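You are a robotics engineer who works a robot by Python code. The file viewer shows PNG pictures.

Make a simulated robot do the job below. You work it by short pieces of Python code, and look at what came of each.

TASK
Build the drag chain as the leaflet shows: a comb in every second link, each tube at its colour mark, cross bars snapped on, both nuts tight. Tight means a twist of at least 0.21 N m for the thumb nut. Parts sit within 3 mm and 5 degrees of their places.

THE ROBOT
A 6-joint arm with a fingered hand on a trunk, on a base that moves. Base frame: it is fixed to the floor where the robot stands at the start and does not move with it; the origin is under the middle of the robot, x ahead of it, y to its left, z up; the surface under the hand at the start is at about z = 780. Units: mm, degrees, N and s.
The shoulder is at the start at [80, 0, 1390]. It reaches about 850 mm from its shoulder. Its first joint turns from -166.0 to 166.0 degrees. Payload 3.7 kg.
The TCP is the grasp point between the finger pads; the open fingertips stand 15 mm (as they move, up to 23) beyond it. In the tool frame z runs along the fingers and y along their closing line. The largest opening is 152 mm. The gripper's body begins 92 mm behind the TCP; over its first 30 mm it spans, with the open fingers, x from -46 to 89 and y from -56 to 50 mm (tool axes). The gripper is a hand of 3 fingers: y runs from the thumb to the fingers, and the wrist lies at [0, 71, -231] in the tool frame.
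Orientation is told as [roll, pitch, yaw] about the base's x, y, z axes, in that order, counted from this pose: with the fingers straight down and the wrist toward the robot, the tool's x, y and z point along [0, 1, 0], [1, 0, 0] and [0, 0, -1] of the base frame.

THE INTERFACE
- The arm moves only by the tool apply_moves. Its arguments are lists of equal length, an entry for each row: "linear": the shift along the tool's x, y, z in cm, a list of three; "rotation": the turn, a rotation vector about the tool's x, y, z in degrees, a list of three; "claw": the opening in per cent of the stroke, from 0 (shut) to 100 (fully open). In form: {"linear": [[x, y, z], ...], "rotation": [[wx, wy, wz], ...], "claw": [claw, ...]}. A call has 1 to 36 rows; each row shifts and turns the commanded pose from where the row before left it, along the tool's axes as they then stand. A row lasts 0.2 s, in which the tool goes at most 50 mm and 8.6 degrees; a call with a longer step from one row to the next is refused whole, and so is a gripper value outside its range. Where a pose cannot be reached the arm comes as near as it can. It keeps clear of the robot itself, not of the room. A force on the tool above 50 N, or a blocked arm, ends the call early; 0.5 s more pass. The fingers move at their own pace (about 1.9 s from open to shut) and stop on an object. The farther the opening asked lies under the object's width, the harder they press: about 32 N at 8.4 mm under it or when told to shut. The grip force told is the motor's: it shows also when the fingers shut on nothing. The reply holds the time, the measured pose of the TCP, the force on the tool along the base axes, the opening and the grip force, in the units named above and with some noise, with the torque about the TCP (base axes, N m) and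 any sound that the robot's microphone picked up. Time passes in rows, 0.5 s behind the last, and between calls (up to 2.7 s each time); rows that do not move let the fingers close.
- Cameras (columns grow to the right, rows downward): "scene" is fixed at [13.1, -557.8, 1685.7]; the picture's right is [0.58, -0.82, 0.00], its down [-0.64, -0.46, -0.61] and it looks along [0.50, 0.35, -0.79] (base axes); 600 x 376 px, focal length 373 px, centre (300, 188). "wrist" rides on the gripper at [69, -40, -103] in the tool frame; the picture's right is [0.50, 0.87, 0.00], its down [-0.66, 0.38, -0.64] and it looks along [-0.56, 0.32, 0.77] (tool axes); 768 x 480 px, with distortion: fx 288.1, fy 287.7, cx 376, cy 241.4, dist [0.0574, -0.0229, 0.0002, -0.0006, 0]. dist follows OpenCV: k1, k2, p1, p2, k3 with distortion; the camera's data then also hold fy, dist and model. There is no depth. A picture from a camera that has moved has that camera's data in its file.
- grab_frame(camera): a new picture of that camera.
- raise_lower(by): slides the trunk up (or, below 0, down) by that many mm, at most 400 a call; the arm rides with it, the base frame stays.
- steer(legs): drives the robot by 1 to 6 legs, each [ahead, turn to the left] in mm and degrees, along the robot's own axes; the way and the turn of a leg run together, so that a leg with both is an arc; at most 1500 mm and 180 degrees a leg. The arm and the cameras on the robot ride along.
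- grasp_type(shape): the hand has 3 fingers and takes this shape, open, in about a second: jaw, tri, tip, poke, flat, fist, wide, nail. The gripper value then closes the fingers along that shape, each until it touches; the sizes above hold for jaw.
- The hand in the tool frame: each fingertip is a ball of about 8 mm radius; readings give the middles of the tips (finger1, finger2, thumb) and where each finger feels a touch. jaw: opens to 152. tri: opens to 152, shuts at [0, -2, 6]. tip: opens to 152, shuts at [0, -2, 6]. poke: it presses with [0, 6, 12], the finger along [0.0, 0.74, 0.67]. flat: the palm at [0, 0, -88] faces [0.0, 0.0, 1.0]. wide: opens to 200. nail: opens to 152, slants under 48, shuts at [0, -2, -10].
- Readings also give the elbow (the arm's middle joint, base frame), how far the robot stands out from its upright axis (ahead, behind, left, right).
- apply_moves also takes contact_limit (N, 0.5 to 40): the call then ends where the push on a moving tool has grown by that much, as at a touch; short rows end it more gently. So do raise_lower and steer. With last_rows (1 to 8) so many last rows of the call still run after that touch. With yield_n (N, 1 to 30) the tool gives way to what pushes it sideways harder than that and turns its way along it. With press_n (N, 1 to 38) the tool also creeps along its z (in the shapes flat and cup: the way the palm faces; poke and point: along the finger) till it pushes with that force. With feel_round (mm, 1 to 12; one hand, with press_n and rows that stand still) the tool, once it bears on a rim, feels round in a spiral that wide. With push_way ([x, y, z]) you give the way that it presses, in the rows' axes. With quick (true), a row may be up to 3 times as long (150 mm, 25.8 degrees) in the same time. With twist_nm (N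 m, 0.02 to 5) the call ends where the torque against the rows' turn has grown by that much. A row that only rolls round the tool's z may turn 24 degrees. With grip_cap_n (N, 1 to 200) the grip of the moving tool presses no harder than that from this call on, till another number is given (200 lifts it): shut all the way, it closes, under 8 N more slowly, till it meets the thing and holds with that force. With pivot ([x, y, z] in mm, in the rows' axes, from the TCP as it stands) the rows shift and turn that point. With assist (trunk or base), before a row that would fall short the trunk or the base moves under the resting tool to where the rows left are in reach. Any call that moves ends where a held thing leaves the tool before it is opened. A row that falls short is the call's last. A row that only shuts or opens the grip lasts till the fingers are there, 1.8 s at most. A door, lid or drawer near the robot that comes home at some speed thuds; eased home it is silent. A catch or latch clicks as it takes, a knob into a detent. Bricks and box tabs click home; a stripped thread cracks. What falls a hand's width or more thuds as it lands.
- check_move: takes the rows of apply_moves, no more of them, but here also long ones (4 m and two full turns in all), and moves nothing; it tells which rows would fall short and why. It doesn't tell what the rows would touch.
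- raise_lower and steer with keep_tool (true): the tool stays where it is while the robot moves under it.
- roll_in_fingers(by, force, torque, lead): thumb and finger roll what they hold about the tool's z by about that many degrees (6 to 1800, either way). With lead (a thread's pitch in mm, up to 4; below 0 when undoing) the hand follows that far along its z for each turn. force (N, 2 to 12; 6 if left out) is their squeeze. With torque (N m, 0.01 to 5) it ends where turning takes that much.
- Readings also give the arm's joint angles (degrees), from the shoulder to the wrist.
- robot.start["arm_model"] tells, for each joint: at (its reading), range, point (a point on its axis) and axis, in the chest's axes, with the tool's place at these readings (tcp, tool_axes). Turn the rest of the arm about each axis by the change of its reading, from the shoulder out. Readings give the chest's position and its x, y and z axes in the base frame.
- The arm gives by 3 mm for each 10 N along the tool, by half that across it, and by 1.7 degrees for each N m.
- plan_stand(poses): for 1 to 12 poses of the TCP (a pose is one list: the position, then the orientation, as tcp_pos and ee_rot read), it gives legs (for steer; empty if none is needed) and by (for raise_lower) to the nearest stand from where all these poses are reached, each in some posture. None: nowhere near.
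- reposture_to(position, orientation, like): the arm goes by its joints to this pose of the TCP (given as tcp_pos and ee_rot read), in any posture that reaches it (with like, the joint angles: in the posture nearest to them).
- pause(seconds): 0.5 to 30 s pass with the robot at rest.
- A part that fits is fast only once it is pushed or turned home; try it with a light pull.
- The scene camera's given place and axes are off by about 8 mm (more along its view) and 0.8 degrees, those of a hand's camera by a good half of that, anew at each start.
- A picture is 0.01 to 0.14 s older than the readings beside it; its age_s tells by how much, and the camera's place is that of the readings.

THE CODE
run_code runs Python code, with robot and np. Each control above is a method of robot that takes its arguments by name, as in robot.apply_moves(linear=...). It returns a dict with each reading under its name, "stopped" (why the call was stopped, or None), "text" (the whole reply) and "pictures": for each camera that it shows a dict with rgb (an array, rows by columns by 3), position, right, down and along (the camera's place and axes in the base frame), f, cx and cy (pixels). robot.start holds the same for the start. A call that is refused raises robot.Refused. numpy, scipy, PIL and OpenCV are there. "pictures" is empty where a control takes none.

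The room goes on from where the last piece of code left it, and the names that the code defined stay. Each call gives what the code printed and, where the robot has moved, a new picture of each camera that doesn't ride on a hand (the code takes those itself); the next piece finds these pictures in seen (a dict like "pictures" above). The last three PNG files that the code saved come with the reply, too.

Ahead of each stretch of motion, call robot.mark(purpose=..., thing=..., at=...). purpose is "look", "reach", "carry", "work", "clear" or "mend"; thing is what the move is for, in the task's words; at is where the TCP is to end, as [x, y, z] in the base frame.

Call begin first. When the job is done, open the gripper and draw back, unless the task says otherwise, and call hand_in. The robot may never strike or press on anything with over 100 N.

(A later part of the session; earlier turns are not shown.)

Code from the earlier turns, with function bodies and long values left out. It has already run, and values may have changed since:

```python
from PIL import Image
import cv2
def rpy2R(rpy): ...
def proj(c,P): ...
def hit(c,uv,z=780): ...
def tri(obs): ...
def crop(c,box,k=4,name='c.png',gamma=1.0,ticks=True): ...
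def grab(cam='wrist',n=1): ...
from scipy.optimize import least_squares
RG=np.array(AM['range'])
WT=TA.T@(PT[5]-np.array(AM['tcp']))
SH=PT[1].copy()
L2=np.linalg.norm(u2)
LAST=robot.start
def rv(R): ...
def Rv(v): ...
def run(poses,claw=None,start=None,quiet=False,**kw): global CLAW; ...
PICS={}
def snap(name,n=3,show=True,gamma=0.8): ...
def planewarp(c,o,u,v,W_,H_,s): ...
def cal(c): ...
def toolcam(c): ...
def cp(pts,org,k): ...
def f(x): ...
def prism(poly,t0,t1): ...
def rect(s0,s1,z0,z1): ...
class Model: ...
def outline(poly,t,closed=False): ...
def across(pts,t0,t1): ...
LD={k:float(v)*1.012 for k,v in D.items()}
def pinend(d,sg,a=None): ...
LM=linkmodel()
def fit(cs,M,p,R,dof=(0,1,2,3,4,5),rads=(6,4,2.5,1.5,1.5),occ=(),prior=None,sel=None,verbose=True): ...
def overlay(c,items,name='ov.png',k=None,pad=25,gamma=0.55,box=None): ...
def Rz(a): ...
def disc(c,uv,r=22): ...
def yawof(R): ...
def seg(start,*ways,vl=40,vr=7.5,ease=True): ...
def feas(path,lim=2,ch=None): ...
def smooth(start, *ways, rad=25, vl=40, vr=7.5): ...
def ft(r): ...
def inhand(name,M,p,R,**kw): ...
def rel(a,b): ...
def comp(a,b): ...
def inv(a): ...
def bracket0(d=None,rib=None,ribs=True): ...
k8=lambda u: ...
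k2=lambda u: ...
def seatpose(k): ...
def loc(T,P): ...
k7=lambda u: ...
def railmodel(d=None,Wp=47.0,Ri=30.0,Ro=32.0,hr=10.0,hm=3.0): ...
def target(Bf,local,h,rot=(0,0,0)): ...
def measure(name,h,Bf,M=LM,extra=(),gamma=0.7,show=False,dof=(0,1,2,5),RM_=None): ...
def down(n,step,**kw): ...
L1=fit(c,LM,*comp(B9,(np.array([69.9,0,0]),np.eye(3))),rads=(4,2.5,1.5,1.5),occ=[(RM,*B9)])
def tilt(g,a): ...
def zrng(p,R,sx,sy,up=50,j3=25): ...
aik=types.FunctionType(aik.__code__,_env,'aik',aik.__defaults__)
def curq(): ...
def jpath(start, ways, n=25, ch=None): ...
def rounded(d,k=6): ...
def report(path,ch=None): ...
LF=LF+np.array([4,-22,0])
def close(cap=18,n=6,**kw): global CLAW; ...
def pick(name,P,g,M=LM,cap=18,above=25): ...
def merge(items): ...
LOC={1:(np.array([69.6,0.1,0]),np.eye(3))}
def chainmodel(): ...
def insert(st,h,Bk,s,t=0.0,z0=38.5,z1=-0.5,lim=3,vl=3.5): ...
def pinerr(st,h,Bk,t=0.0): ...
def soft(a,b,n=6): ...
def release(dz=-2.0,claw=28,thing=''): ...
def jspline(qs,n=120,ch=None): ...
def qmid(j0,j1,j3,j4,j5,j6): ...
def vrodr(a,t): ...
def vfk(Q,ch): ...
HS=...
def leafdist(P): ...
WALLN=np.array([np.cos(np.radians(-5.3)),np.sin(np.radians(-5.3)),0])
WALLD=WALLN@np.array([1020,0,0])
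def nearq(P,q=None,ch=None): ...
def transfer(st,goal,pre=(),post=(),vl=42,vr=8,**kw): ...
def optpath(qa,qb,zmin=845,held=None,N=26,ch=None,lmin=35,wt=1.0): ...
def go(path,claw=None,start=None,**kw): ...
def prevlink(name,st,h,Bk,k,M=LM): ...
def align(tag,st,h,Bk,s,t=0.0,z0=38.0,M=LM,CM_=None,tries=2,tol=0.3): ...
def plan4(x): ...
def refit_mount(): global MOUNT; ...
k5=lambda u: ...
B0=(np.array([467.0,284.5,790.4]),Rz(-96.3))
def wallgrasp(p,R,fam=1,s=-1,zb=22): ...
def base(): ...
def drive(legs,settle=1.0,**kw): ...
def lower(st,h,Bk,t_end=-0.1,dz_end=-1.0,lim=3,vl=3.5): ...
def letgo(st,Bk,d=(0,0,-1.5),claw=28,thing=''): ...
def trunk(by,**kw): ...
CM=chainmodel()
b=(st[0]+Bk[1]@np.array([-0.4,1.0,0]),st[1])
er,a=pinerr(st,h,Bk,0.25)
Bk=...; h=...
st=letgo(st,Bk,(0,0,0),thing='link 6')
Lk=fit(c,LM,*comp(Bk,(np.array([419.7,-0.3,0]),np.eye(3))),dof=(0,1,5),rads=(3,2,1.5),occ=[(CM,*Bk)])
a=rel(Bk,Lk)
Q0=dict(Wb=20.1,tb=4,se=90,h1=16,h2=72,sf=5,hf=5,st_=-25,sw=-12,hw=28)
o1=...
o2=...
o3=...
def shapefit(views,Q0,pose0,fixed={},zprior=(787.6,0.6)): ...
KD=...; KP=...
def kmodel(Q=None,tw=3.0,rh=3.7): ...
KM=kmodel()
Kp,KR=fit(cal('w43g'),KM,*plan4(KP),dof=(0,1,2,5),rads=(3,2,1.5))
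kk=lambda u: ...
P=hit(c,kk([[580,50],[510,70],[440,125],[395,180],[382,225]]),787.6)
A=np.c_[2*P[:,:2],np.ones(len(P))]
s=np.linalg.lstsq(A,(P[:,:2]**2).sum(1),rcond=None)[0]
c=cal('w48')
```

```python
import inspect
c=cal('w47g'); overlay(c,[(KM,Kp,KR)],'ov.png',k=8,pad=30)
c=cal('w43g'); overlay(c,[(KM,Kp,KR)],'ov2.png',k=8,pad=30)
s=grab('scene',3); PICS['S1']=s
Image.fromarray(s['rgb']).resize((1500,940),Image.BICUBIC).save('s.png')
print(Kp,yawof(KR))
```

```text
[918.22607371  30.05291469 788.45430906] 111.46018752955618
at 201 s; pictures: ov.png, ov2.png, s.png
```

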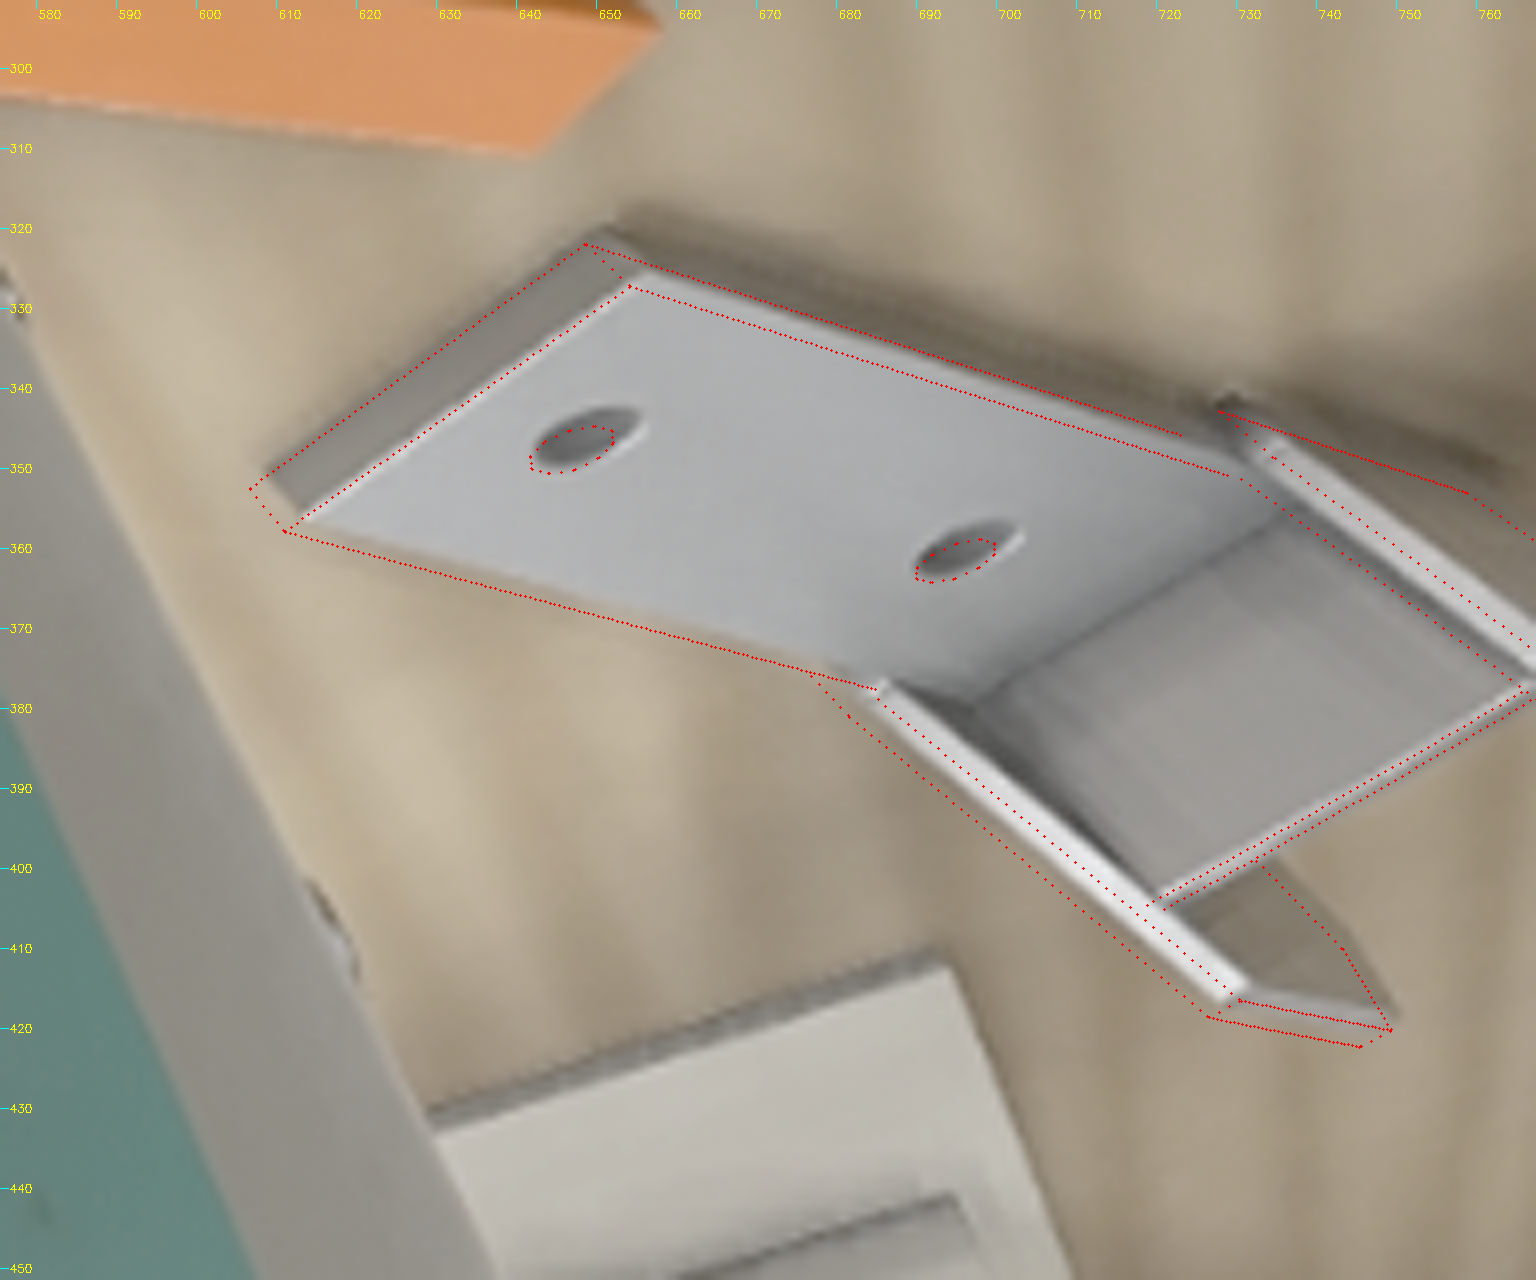

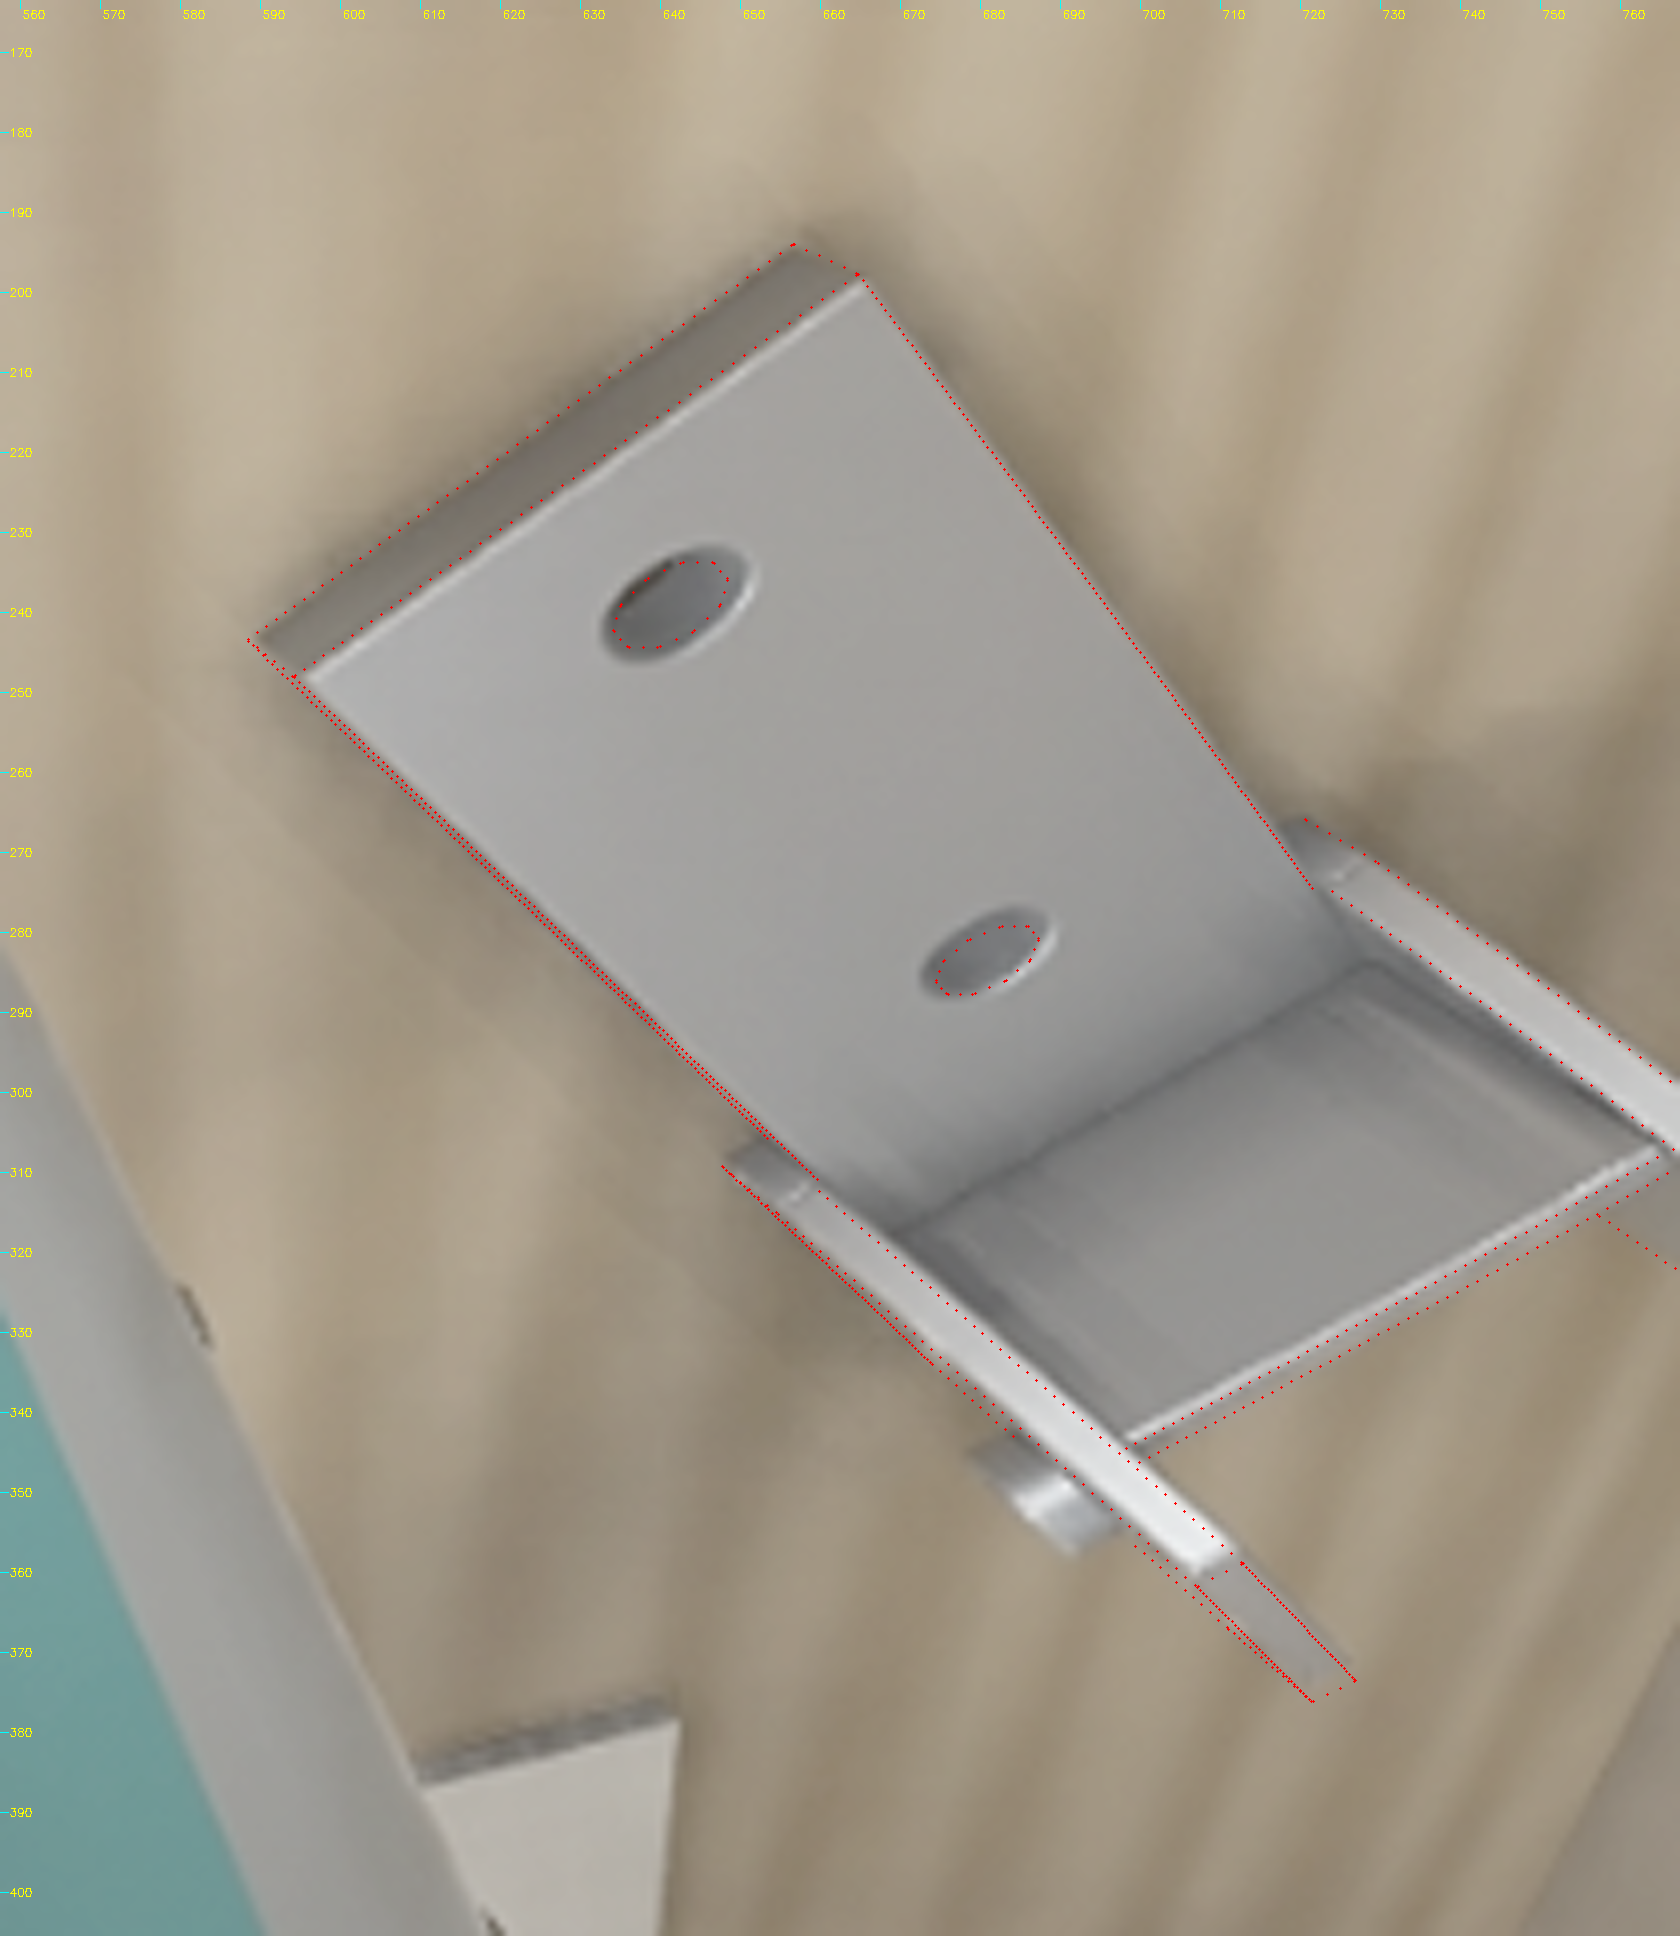

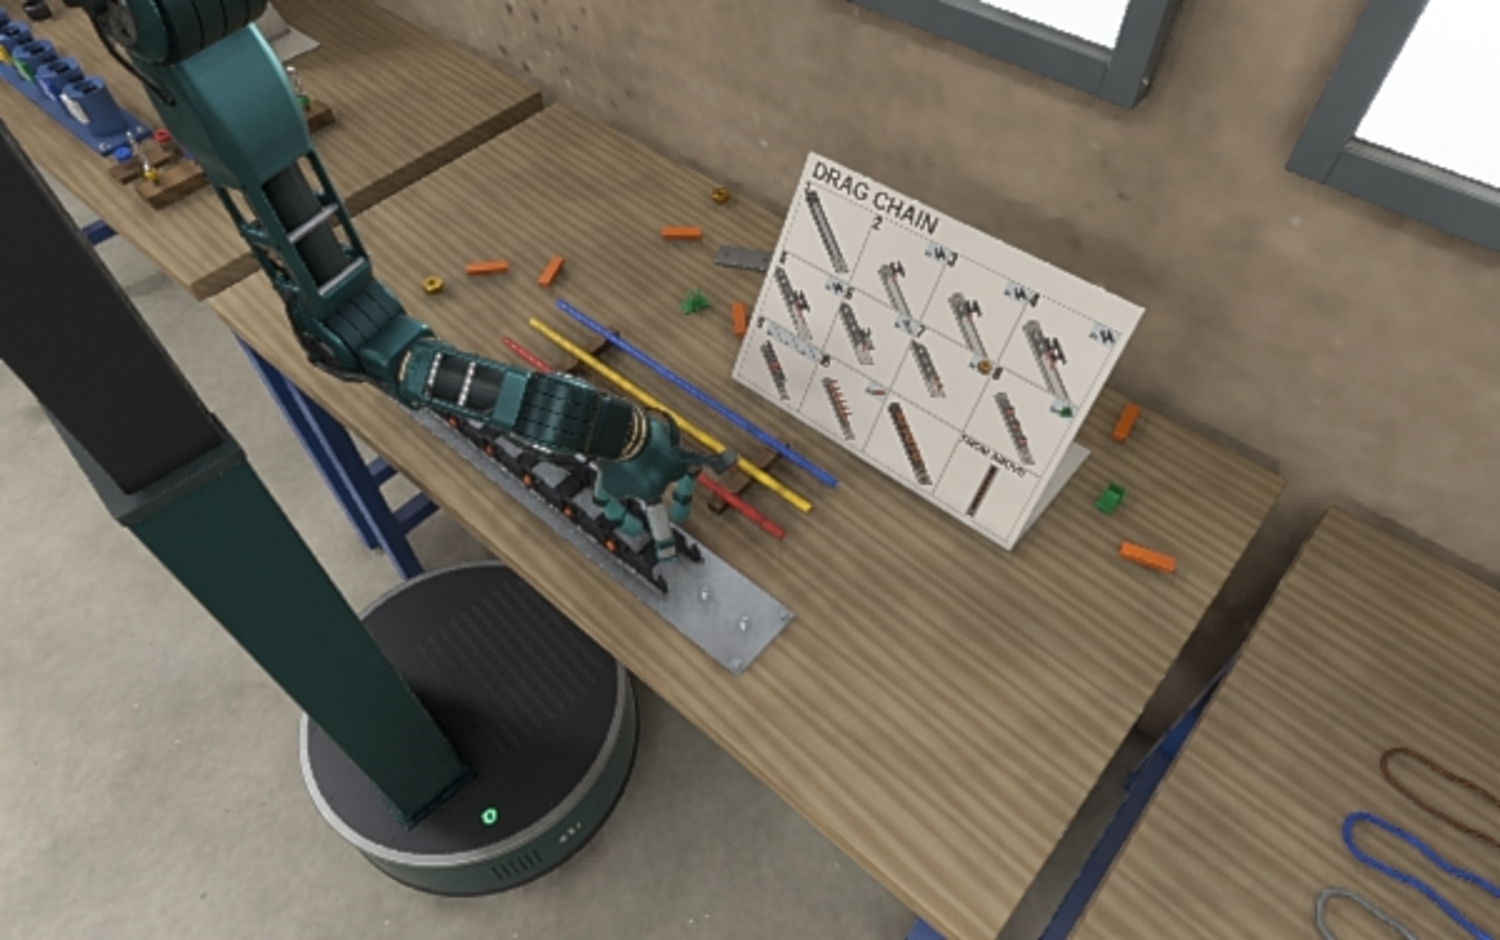

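```python
print('L1,L2',L1,L2,'RG',RG.tolist(),'WT',WT,'SH',SH)
KD2=dict(KD); KM=kmodel(KD2,rh=4.9)
def xwall(P,fam=1,zb=20.5): return P[0]+P[1]@np.array([-13.1+fam*5,0,zb+5.5]),rpy2R([0,0,yawof(P[1])+(0 if fam==1 else 180)])
Kseat=comp(B0,(np.array([489.5,0,0]),np.eye(3)))
for fam in (1,-1):
    g=xwall((Kp,KR),fam); q=xwall(Kseat,fam)
    print('fam',fam,g[0].round(),q[0].round())
    for sy in (300,190,100,0,-100,-200,-300,-400):
        print(sy,' | '.join(f"{sx}: {zrng(*g,sx,sy,40,15)} {zrng(*q,sx,sy,45,15)}" for sx in (200,280,350,400)))
```

```text
L1,L2 (array([459.18793995, 218.03708741, 790.98210304]), array([[-0.11130892,  0.993778  ,  0.00395029],
       [-0.99377187, -0.11132756,  0.00486264],
       [ 0.00527216, -0.00338444,  0.99998037]])) 264.06122388933045 RG [[-164.0, 164.0], [-66.0, 124.0], [0.0, 0.0], [2.0, 147.0], [-164.0, 164.0], [-115.0, 55.0], [-172.0, 172.0]] WT [  -0.05118672   70.73890836 -230.64211286] SH [79.9 -0.2  0.1]
fam 1 [921.  23. 814.] [ 414. -194.  816.]
300 200: ---------- ---------- | 280: ---------- ---------- | 350: L1180-1200 ---------- | 400: L1180-1320 ----------
190 200: ---------- ---------- | 280: ---------- ---------- | 350: L1180-1290 ---------- | 400: L1180-1380 ----------
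100 200: ---------- R1480-1480 | 280: ---------- ---------- | 350: L1180-1310 ---------- | 400: L1180-1390 ----------
0 200: ---------- ---------- | 280: ---------- ---------- | 350: L1180-1290 ---------- | 400: L1180-1380 ----------
-100 200: ---------- R1460-1480 | 280: ---------- ---------- | 350: L1180-1230 ---------- | 400: L1180-1340 ----------
-200 200: ---------- R1380-1480 | 280: ---------- R1400-1480 | 350: ---------- R1450-1480 | 400: L1180-1240 ----------
-300 200: ---------- R1290-1480 | 280: ---------- R1330-1480 | 350: ---------- R1350-1480 | 400: ---------- ----------
-400 200: ---------- R1240-1480 | 280: ---------- R1280-1480 | 350: ---------- R1320-1480 | 400: ---------- ----------
fam -1 [925.  13. 814.] [ 415. -184.  816.]
300 200: ---------- L1180-1430 | 280: ---------- L1180-1460 | 350: ---------- L1190-1480 | 400: ---------- L1400-1480
190 200: ---------- L1180-1480 | 280: ---------- L1190-1480 | 350: ---------- L1210-1480 | 400: ---------- L1390-1480
100 200: ---------- L1230-1480 | 280: ---------- L1230-1480 | 350: ---------- L1230-1480 | 400: ---------- L1340-1480
0 200: ---------- L1280-1480 | 280: ---------- L1290-1480 | 350: ---------- L1320-1480 | 400: R1280-1290 L1330-1480
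-100 200: ---------- L1350-1480 | 280: ---------- L1330-1480 | 350: ---------- L1350-1480 | 400: R1240-1290 L1360-1480
-200 200: ---------- L1450-1480 | 280: ---------- L1470-1480 | 350: ---------- ---------- | 400: R1180-1250 ----------
-300 200: ---------- ---------- | 280: ---------- ---------- | 350: ---------- ---------- | 400: ---------- ----------
-400 200: ---------- ---------- | 280: ---------- ---------- | 350: ---------- ---------- | 400: ---------- ----------
at 201 s; pictures: none, as the robot has not moved
```

View /workdir/runs/start0/w1.png

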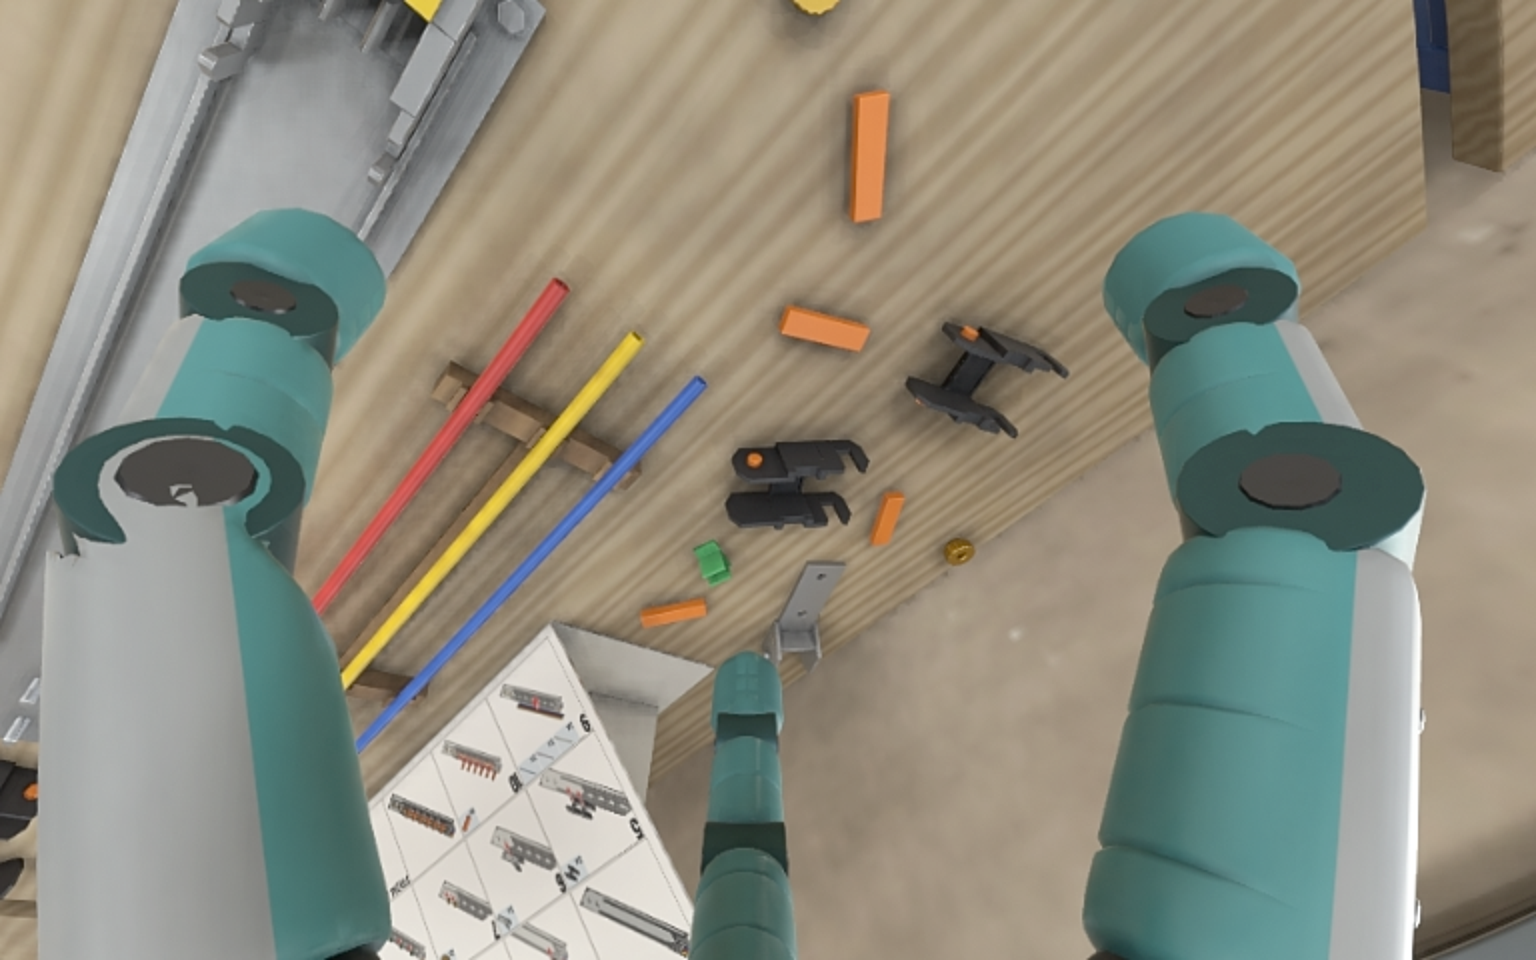

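```python
print(aik.__globals__ is globals(), WALLN, WALLD)
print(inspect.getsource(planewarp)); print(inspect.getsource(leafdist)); print(HS)
for n,c in PICS.items():
    c_=cal(n); uv=proj(c_,np.array([[1030,181,830],[999,181,795.]]))
    if (uv[1]>0).all() and uv[1,0]<768 and uv[1,1]<480: print(n,c_['position'].round(),uv.round().tolist())
```

```text
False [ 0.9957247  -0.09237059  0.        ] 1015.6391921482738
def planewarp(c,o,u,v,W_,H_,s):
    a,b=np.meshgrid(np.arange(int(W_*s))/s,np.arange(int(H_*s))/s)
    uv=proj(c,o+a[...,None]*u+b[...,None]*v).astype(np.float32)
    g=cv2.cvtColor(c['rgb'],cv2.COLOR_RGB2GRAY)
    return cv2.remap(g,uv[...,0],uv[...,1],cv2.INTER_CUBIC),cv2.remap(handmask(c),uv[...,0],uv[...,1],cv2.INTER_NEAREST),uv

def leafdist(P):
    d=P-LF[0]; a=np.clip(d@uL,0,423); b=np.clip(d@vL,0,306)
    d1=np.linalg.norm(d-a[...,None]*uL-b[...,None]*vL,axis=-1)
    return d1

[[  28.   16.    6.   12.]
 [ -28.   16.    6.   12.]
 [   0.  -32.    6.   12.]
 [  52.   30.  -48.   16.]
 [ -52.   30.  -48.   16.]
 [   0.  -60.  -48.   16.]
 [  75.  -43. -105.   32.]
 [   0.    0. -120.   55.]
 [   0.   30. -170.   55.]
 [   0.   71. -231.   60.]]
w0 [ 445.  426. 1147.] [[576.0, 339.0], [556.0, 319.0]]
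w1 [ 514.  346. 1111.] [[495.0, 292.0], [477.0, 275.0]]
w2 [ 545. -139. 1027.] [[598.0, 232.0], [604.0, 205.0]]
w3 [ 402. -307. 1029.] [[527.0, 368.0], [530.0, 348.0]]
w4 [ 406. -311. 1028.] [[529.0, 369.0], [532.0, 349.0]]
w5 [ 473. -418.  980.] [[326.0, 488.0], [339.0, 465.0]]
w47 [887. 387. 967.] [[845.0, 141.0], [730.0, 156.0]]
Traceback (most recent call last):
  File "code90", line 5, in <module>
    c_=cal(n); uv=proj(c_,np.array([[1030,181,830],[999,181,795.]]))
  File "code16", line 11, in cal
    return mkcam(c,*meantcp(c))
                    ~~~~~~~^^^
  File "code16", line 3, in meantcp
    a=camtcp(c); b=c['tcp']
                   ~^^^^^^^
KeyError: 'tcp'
at 201 s; pictures: none, as the robot has not moved
```

```python
PICS.pop('S1',None); S1=s
al=np.array([WALLN[1],-WALLN[0],0])  # along wall toward -y
cands=[]
for n,c in PICS.items():
    if 'tcp' not in c: continue
    c_=cal(n); o=WALLN*(WALLD+20)+al*(-500)+[0,0,1100]
    g,m,uv=planewarp(c_,o,al,np.array([0,0,-1.]),600,300,0.2)
    ins=(uv[...,0]>0)&(uv[...,0]<767)&(uv[...,1]>0)&(uv[...,1]<479)
    if (ins&(m>0)).mean()>0.1: cands.append(n); print(n,c_['position'].round(),(ins&(m>0)).mean().round(2))
def wimg(c_,D,s=1.0):
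    o=WALLN*D+al*(-600)+[0,0,1100]
    a,b=np.meshgrid(np.arange(int(750*s))/s,np.arange(int(350*s))/s)
    uv=proj(c_,o+a[...,None]*al+b[...,None]*np.array([0,0,-1.])).astype(np.float32)
    return cv2.remap(c_['rgb'],uv[...,0],uv[...,1],cv2.INTER_CUBIC)
ims=[wimg(cal(n),WALLD+10) for n in ['w0','w1','w43','w47','w47g']]+[wimg(S1,WALLD+10)]
Image.fromarray(np.vstack([np.hstack(ims[i:i+2]) for i in (0,2,4)])).save('c.png')
```

```text
w0 [ 445.  426. 1147.] 0.31
w1 [ 514.  346. 1111.] 0.55
w2 [ 545. -139. 1027.] 0.54
w3 [ 402. -307. 1029.] 0.44
w4 [ 406. -311. 1028.] 0.43
at 201 s; pictures: c.png
```

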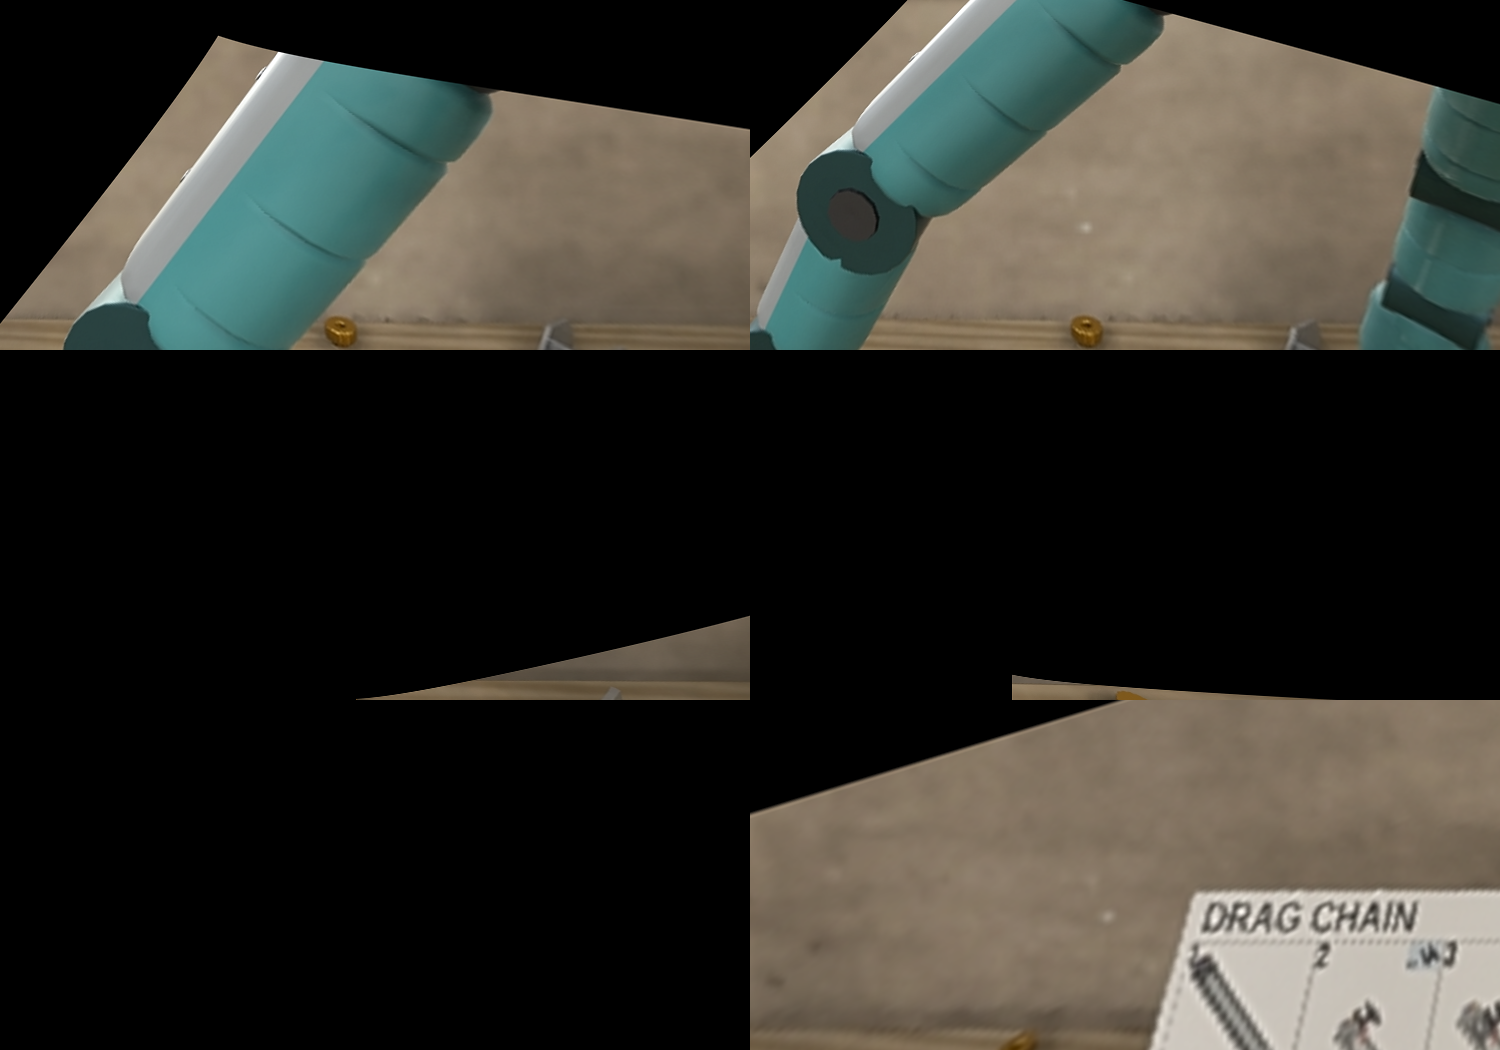

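```python
def wp(D,a,b): return WALLN*D+al*(-600+a)+[0,0,1100-b]
u1=proj(cal('w1'),wp(WALLD+10,336,228)); us=proj(S1,wp(WALLD+10,358,216)); print(u1,us)
ims=[wimg(cal(n),WALLD+10) for n in ['w2','w3']]
# scene camera correction with known points
known=np.array([[413.5,-217.8,807],[406.9,-273.5,807],[603,402,797],[999,181,797],[701,-64,788],[666,-485,788]])
print(proj(S1,known).round(1))
crop(S1,(150,40,470,290),5,'c2.png',0.8)
Image.fromarray(np.hstack(ims)).save('c.png')
print(LF)
```

```text
[506.66042529 316.44184156] [305.20744685  56.89640425]
[[282.9 234.6]
 [298.1 246.8]
 [176.4 112.4]
 [291.2  79.1]
 [298.1 152.6]
 [411.3 222.2]]
[[ 850.06644023  -76.34923273 1051.75642724]
 [ 814.68085181 -497.54765977 1051.75642724]
 [ 666.09998364 -485.06513108  785.        ]
 [ 701.48557207  -63.86670405  785.        ]]
at 201 s; pictures: c2.png, c.png
```

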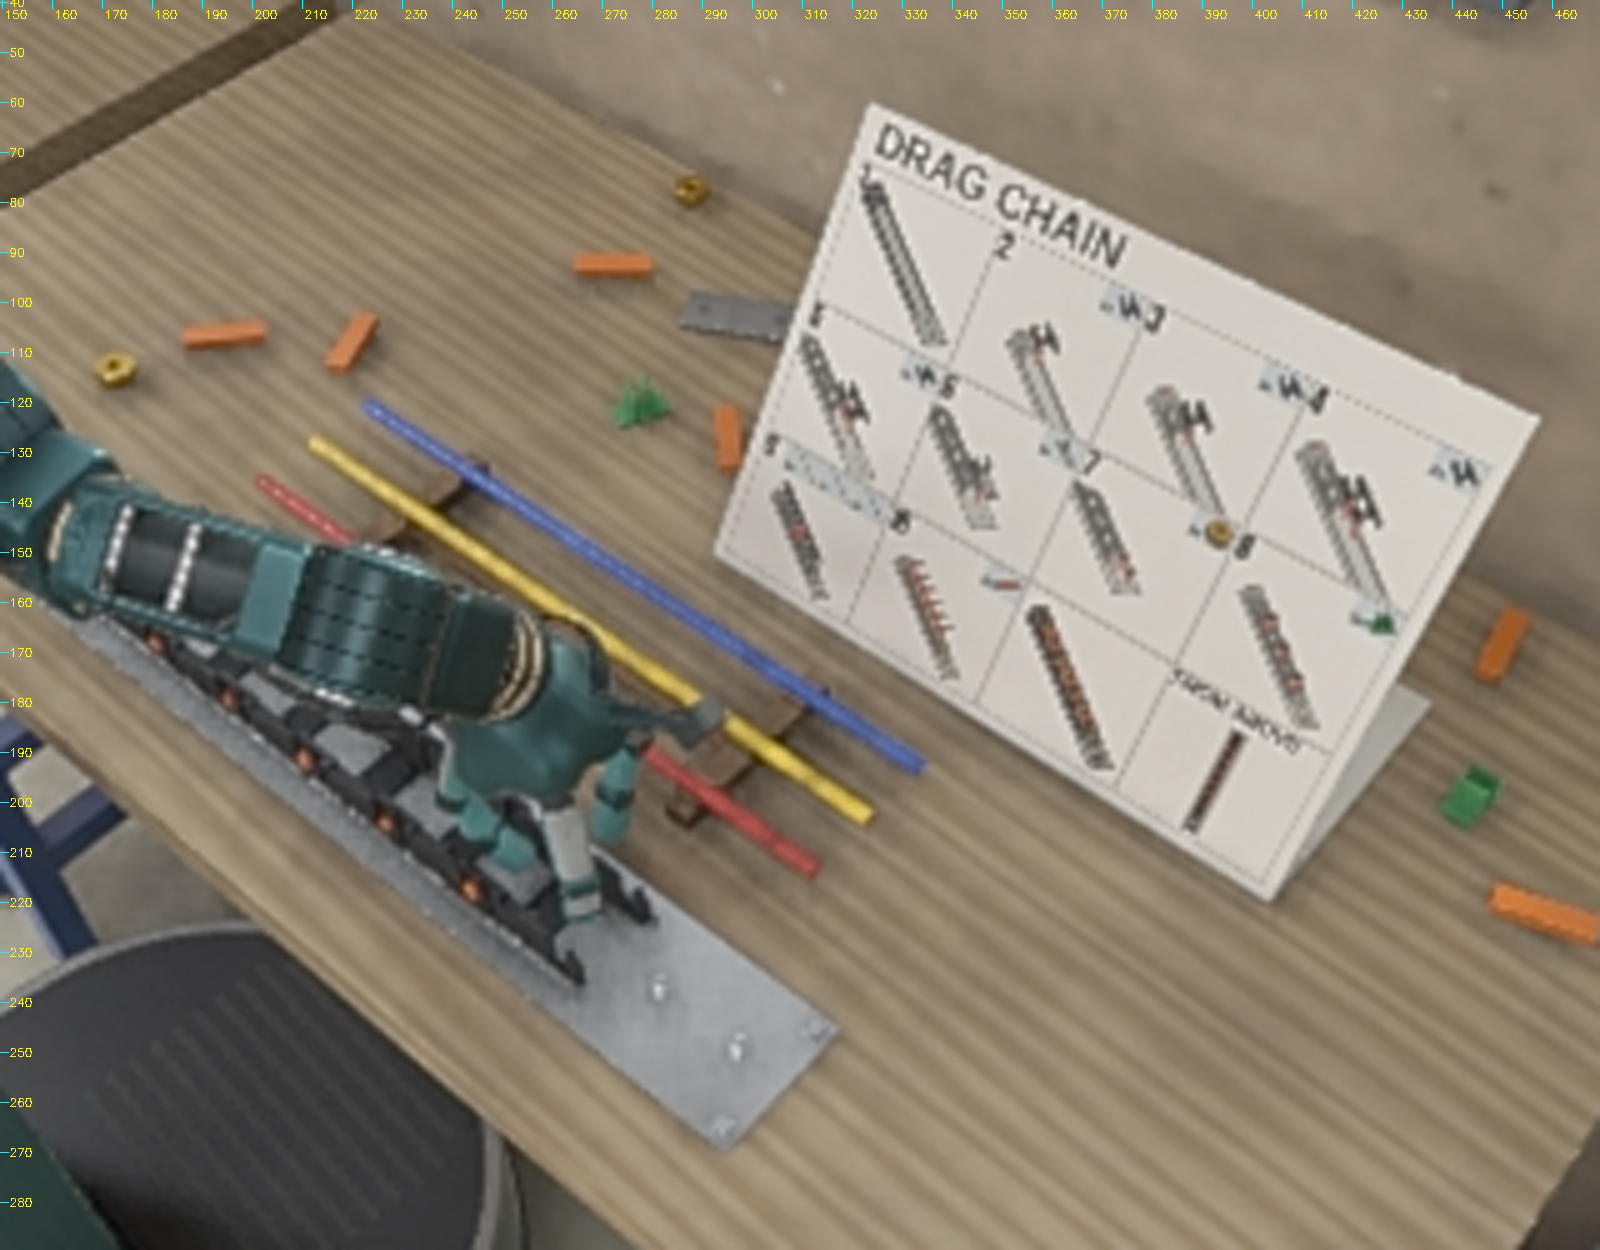

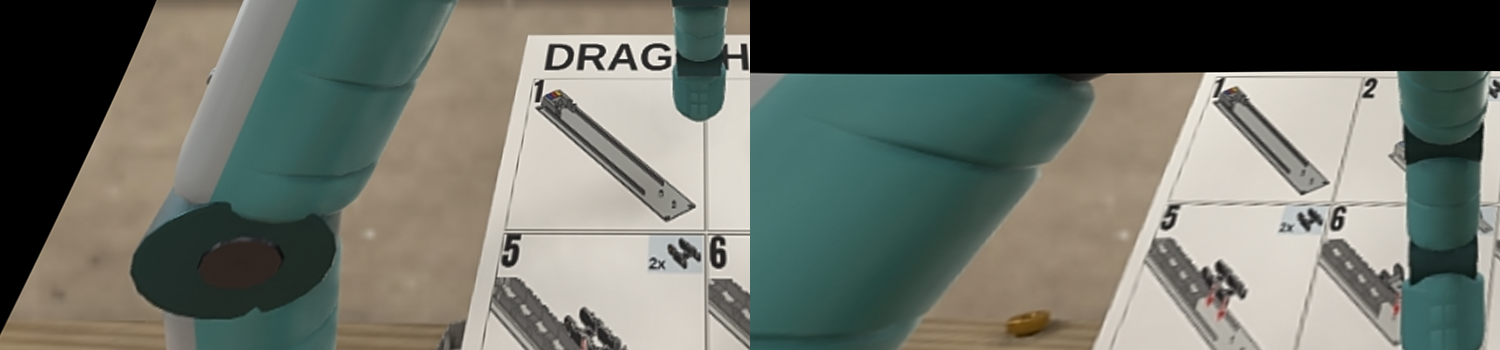

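```python
obs=[(cal(n),proj(cal(n),wp(WALLD+10,a,b))) for n,a,b in [('w1',336,228),('w2',369,234),('w3',372,237)]]
X=tri(obs); print(X)
X=X[0] if isinstance(X,tuple) else X
print('wall D',X@WALLN,'nut2 D',np.array([999,181,795])@WALLN)
def sym(g,k): return g[0],Rz(120*k)@g[1]
def xwall(P,k=0,zb=20.5): return sym((P[0]+P[1]@np.array([-13.1+3.2,0,zb+5.5]),rpy2R([0,0,yawof(P[1])])),k)
b=base(); dv=np.array([np.cos(np.radians(b[2])),np.sin(np.radians(b[2]))]); sh0=b[:2]+80*dv
for d in (0,20,40,60,80,100):
    sx,sy=sh0+d*dv
    print(d,(round(sx),round(sy)),' | '.join(f"k{k}: {zrng(*xwall((Kp,KR),k),sx,sy,40,15)} {zrng(*xwall(Kseat,k),sx,sy,45,15)}" for k in (0,1,2)))
    for nm,P in (('nut1',[603,402,802]),('nut2',[999,181,802]),('stud1',[413.5,-217.8,812]),('stud2',[406.9,-273.5,812])):
        az=np.degrees(np.arctan2(P[1]-sy,P[0]-sx))
        print('    ',nm,' '.join(f"{y}:{zrng(np.array(P,float),rpy2R([0,0,az+y]),sx,sy,30,12)}" for y in (80,110,140,165,195,220,250,280)))
```

```text
(array([1079.91614891,  156.61060657,  854.55989904]), [1.88, 0.97, 1.65])
wall D 1060.8329677089457 nut2 D 978.0098971585699
0 (352, 188) k0: L1180-1290 ---------- | k1: R1180-1250 L1300-1480 | k2: ---------- R1220-1480
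     nut1 80:L1390-1480 110:L1280-1480 140:L1210-1480 165:L1200-1480 195:R1200-1480 220:R1210-1480 250:R1280-1480 280:R1390-1480
     nut2 80:---------- 110:---------- 140:---------- 165:L1180-1210 195:R1180-1210 220:---------- 250:---------- 280:----------
     stud1 80:L1360-1470 110:L1250-1480 140:L1180-1480 165:L1190-1480 195:R1190-1480 220:R1180-1480 250:R1250-1480 280:R1360-1470
     stud2 80:L1310-1410 110:L1210-1450 140:L1180-1480 165:L1180-1480 195:R1180-1480 220:R1180-1480 250:R1210-1450 280:R1310-1410
20 (372, 184) k0: L1180-1330 ---------- | k1: R1180-1290 L1300-1480 | k2: ---------- R1230-1480
     nut1 80:L1390-1480 110:L1280-1480 140:L1210-1480 165:L1200-1480 195:R1200-1480 220:R1210-1480 250:R1280-1480 280:R1390-1480
     nut2 80:---------- 110:---------- 140:L1180-1220 165:L1180-1260 195:R1180-1260 220:R1180-1220 250:---------- 280:----------
     stud1 80:L1360-1470 110:L1250-1480 140:L1180-1480 165:L1190-1480 195:R1200-1480 220:R1180-1480 250:R1250-1480 280:R1360-1470
     stud2 80:L1320-1410 110:L1210-1460 140:L1180-1480 165:L1180-1480 195:R1180-1480 220:R1180-1480 250:R1210-1460 280:R1320-1410
40 (391, 180) k0: L1180-1360 ---------- | k1: R1180-1330 L1290-1480 | k2: ---------- R1230-1480
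     nut1 80:L1390-1480 110:L1290-1480 140:L1210-1480 165:L1200-1480 195:R1200-1480 220:R1210-1480 250:R1290-1480 280:R1390-1480
     nut2 80:---------- 110:L1180-1180 140:L1180-1270 165:L1180-1310 195:R1180-1310 220:R1180-1270 250:R1180-1180 280:----------
     stud1 80:L1360-1480 110:L1260-1480 140:L1180-1480 165:L1200-1480 195:R1200-1480 220:R1180-1480 250:R1260-1480 280:R1360-1480
     stud2 80:L1320-1420 110:L1220-1460 140:L1180-1480 165:L1180-1480 195:R1180-1480 220:R1180-1480 250:R1220-1460 280:R1320-1420
60 (411, 176) k0: L1180-1390 ---------- | k1: R1180-1370 L1280-1480 | k2: ---------- R1240-1480
     nut1 80:L1400-1480 110:L1290-1480 140:L1210-1480 165:L1200-1480 195:R1200-1480 220:R1210-1480 250:R1290-1480 280:R1400-1480
     nut2 80:---------- 110:L1180-1240 140:L1180-1310 165:L1180-1340 195:R1180-1340 220:R1180-1310 250:R1180-1240 280:----------
     stud1 80:L1370-1480 110:L1260-1480 140:L1190-1480 165:L1200-1480 195:R1200-1480 220:R1190-1480 250:R1260-1480 280:R1370-1480
     stud2 80:L1330-1430 110:L1220-1470 140:L1180-1480 165:L1180-1480 195:R1180-1480 220:R1180-1480 250:R1220-1470 280:R1330-1430
80 (430, 172) k0: L1180-1420 ---------- | k1: R1180-1400 L1270-1480 | k2: ---------- R1250-1480
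     nut1 80:L1400-1480 110:L1290-1480 140:L1220-1480 165:L1210-1480 195:R1210-1480 220:R1220-1480 250:R1290-1480 280:R1400-1480
     nut2 80:L1180-1190 110:L1180-1290 140:L1180-1350 165:L1180-1370 195:R1180-1370 220:R1180-1350 250:R1180-1290 280:R1180-1190
     stud1 80:L1370-1480 110:L1260-1480 140:L1190-1480 165:L1200-1480 195:R1200-1480 220:R1190-1480 250:R1260-1480 280:R1370-1480
     stud2 80:L1330-1430 110:L1220-1470 140:L1180-1480 165:L1180-1480 195:R1180-1480 220:R1180-1480 250:R1220-1470 280:R1330-1430
100 (450, 167) k0: L1180-1440 ---------- | k1: R1190-1420 L1270-1480 | k2: ---------- R1260-1480
     nut1 80:L1400-1480 110:L1290-1480 140:L1220-1480 165:L1220-1480 195:R1220-1480 220:R1220-1480 250:R1290-1480 280:R1400-1480
     nut2 80:L1200-1250 110:L1180-1320 140:L1180-1380 165:L1180-1400 195:R1180-1400 220:R1180-1380 250:R1180-1330 280:R1200-1250
     stud1 80:L1370-1480 110:L1260-1480 140:L1190-1480 165:L1200-1480 195:R1200-1480 220:R1190-1480 250:R1260-1480 280:R1370-1480
     stud2 80:L1330-1430 110:L1230-1470 140:L1180-1480 165:L1180-1480 195:R1180-1480 220:R1180-1480 250:R1230-1470 280:R1330-1430
at 201 s; pictures: none, as the robot has not moved
```

```python
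WALLD=1058.0
c=PICS['w47g']; print(c['fingertips'])
t=toolcam(c); im=crop(c,(0,0,768,480),2,None,0.7,False)
for k,v in c['fingertips'].items() if isinstance(c['fingertips'],dict) else enumerate(c['fingertips']):
    v=np.array(v,float); print(k,v)
print(LAST['fingertips'], LAST['stands out'])
Image.fromarray(im).save('c.png')
crop(S1,(225,160,300,240),14,'c2.png',0.7)
```

```text
[[6.3, 3.9, 3.8], [-6.4, 4.0, 2.2], [-0.1, -16.0, 6.9]]
0 [6.3 3.9 3.8]
1 [-6.4  4.   2.2]
2 [ -0.1 -16.    6.9]
[[26.0, 15.4, 6.2], [-25.2, 14.3, 5.8], [0.2, -30.3, 5.7]] [304.0, 268.0, 304.0, 374.0]
at 201 s; pictures: c.png, c2.png
```

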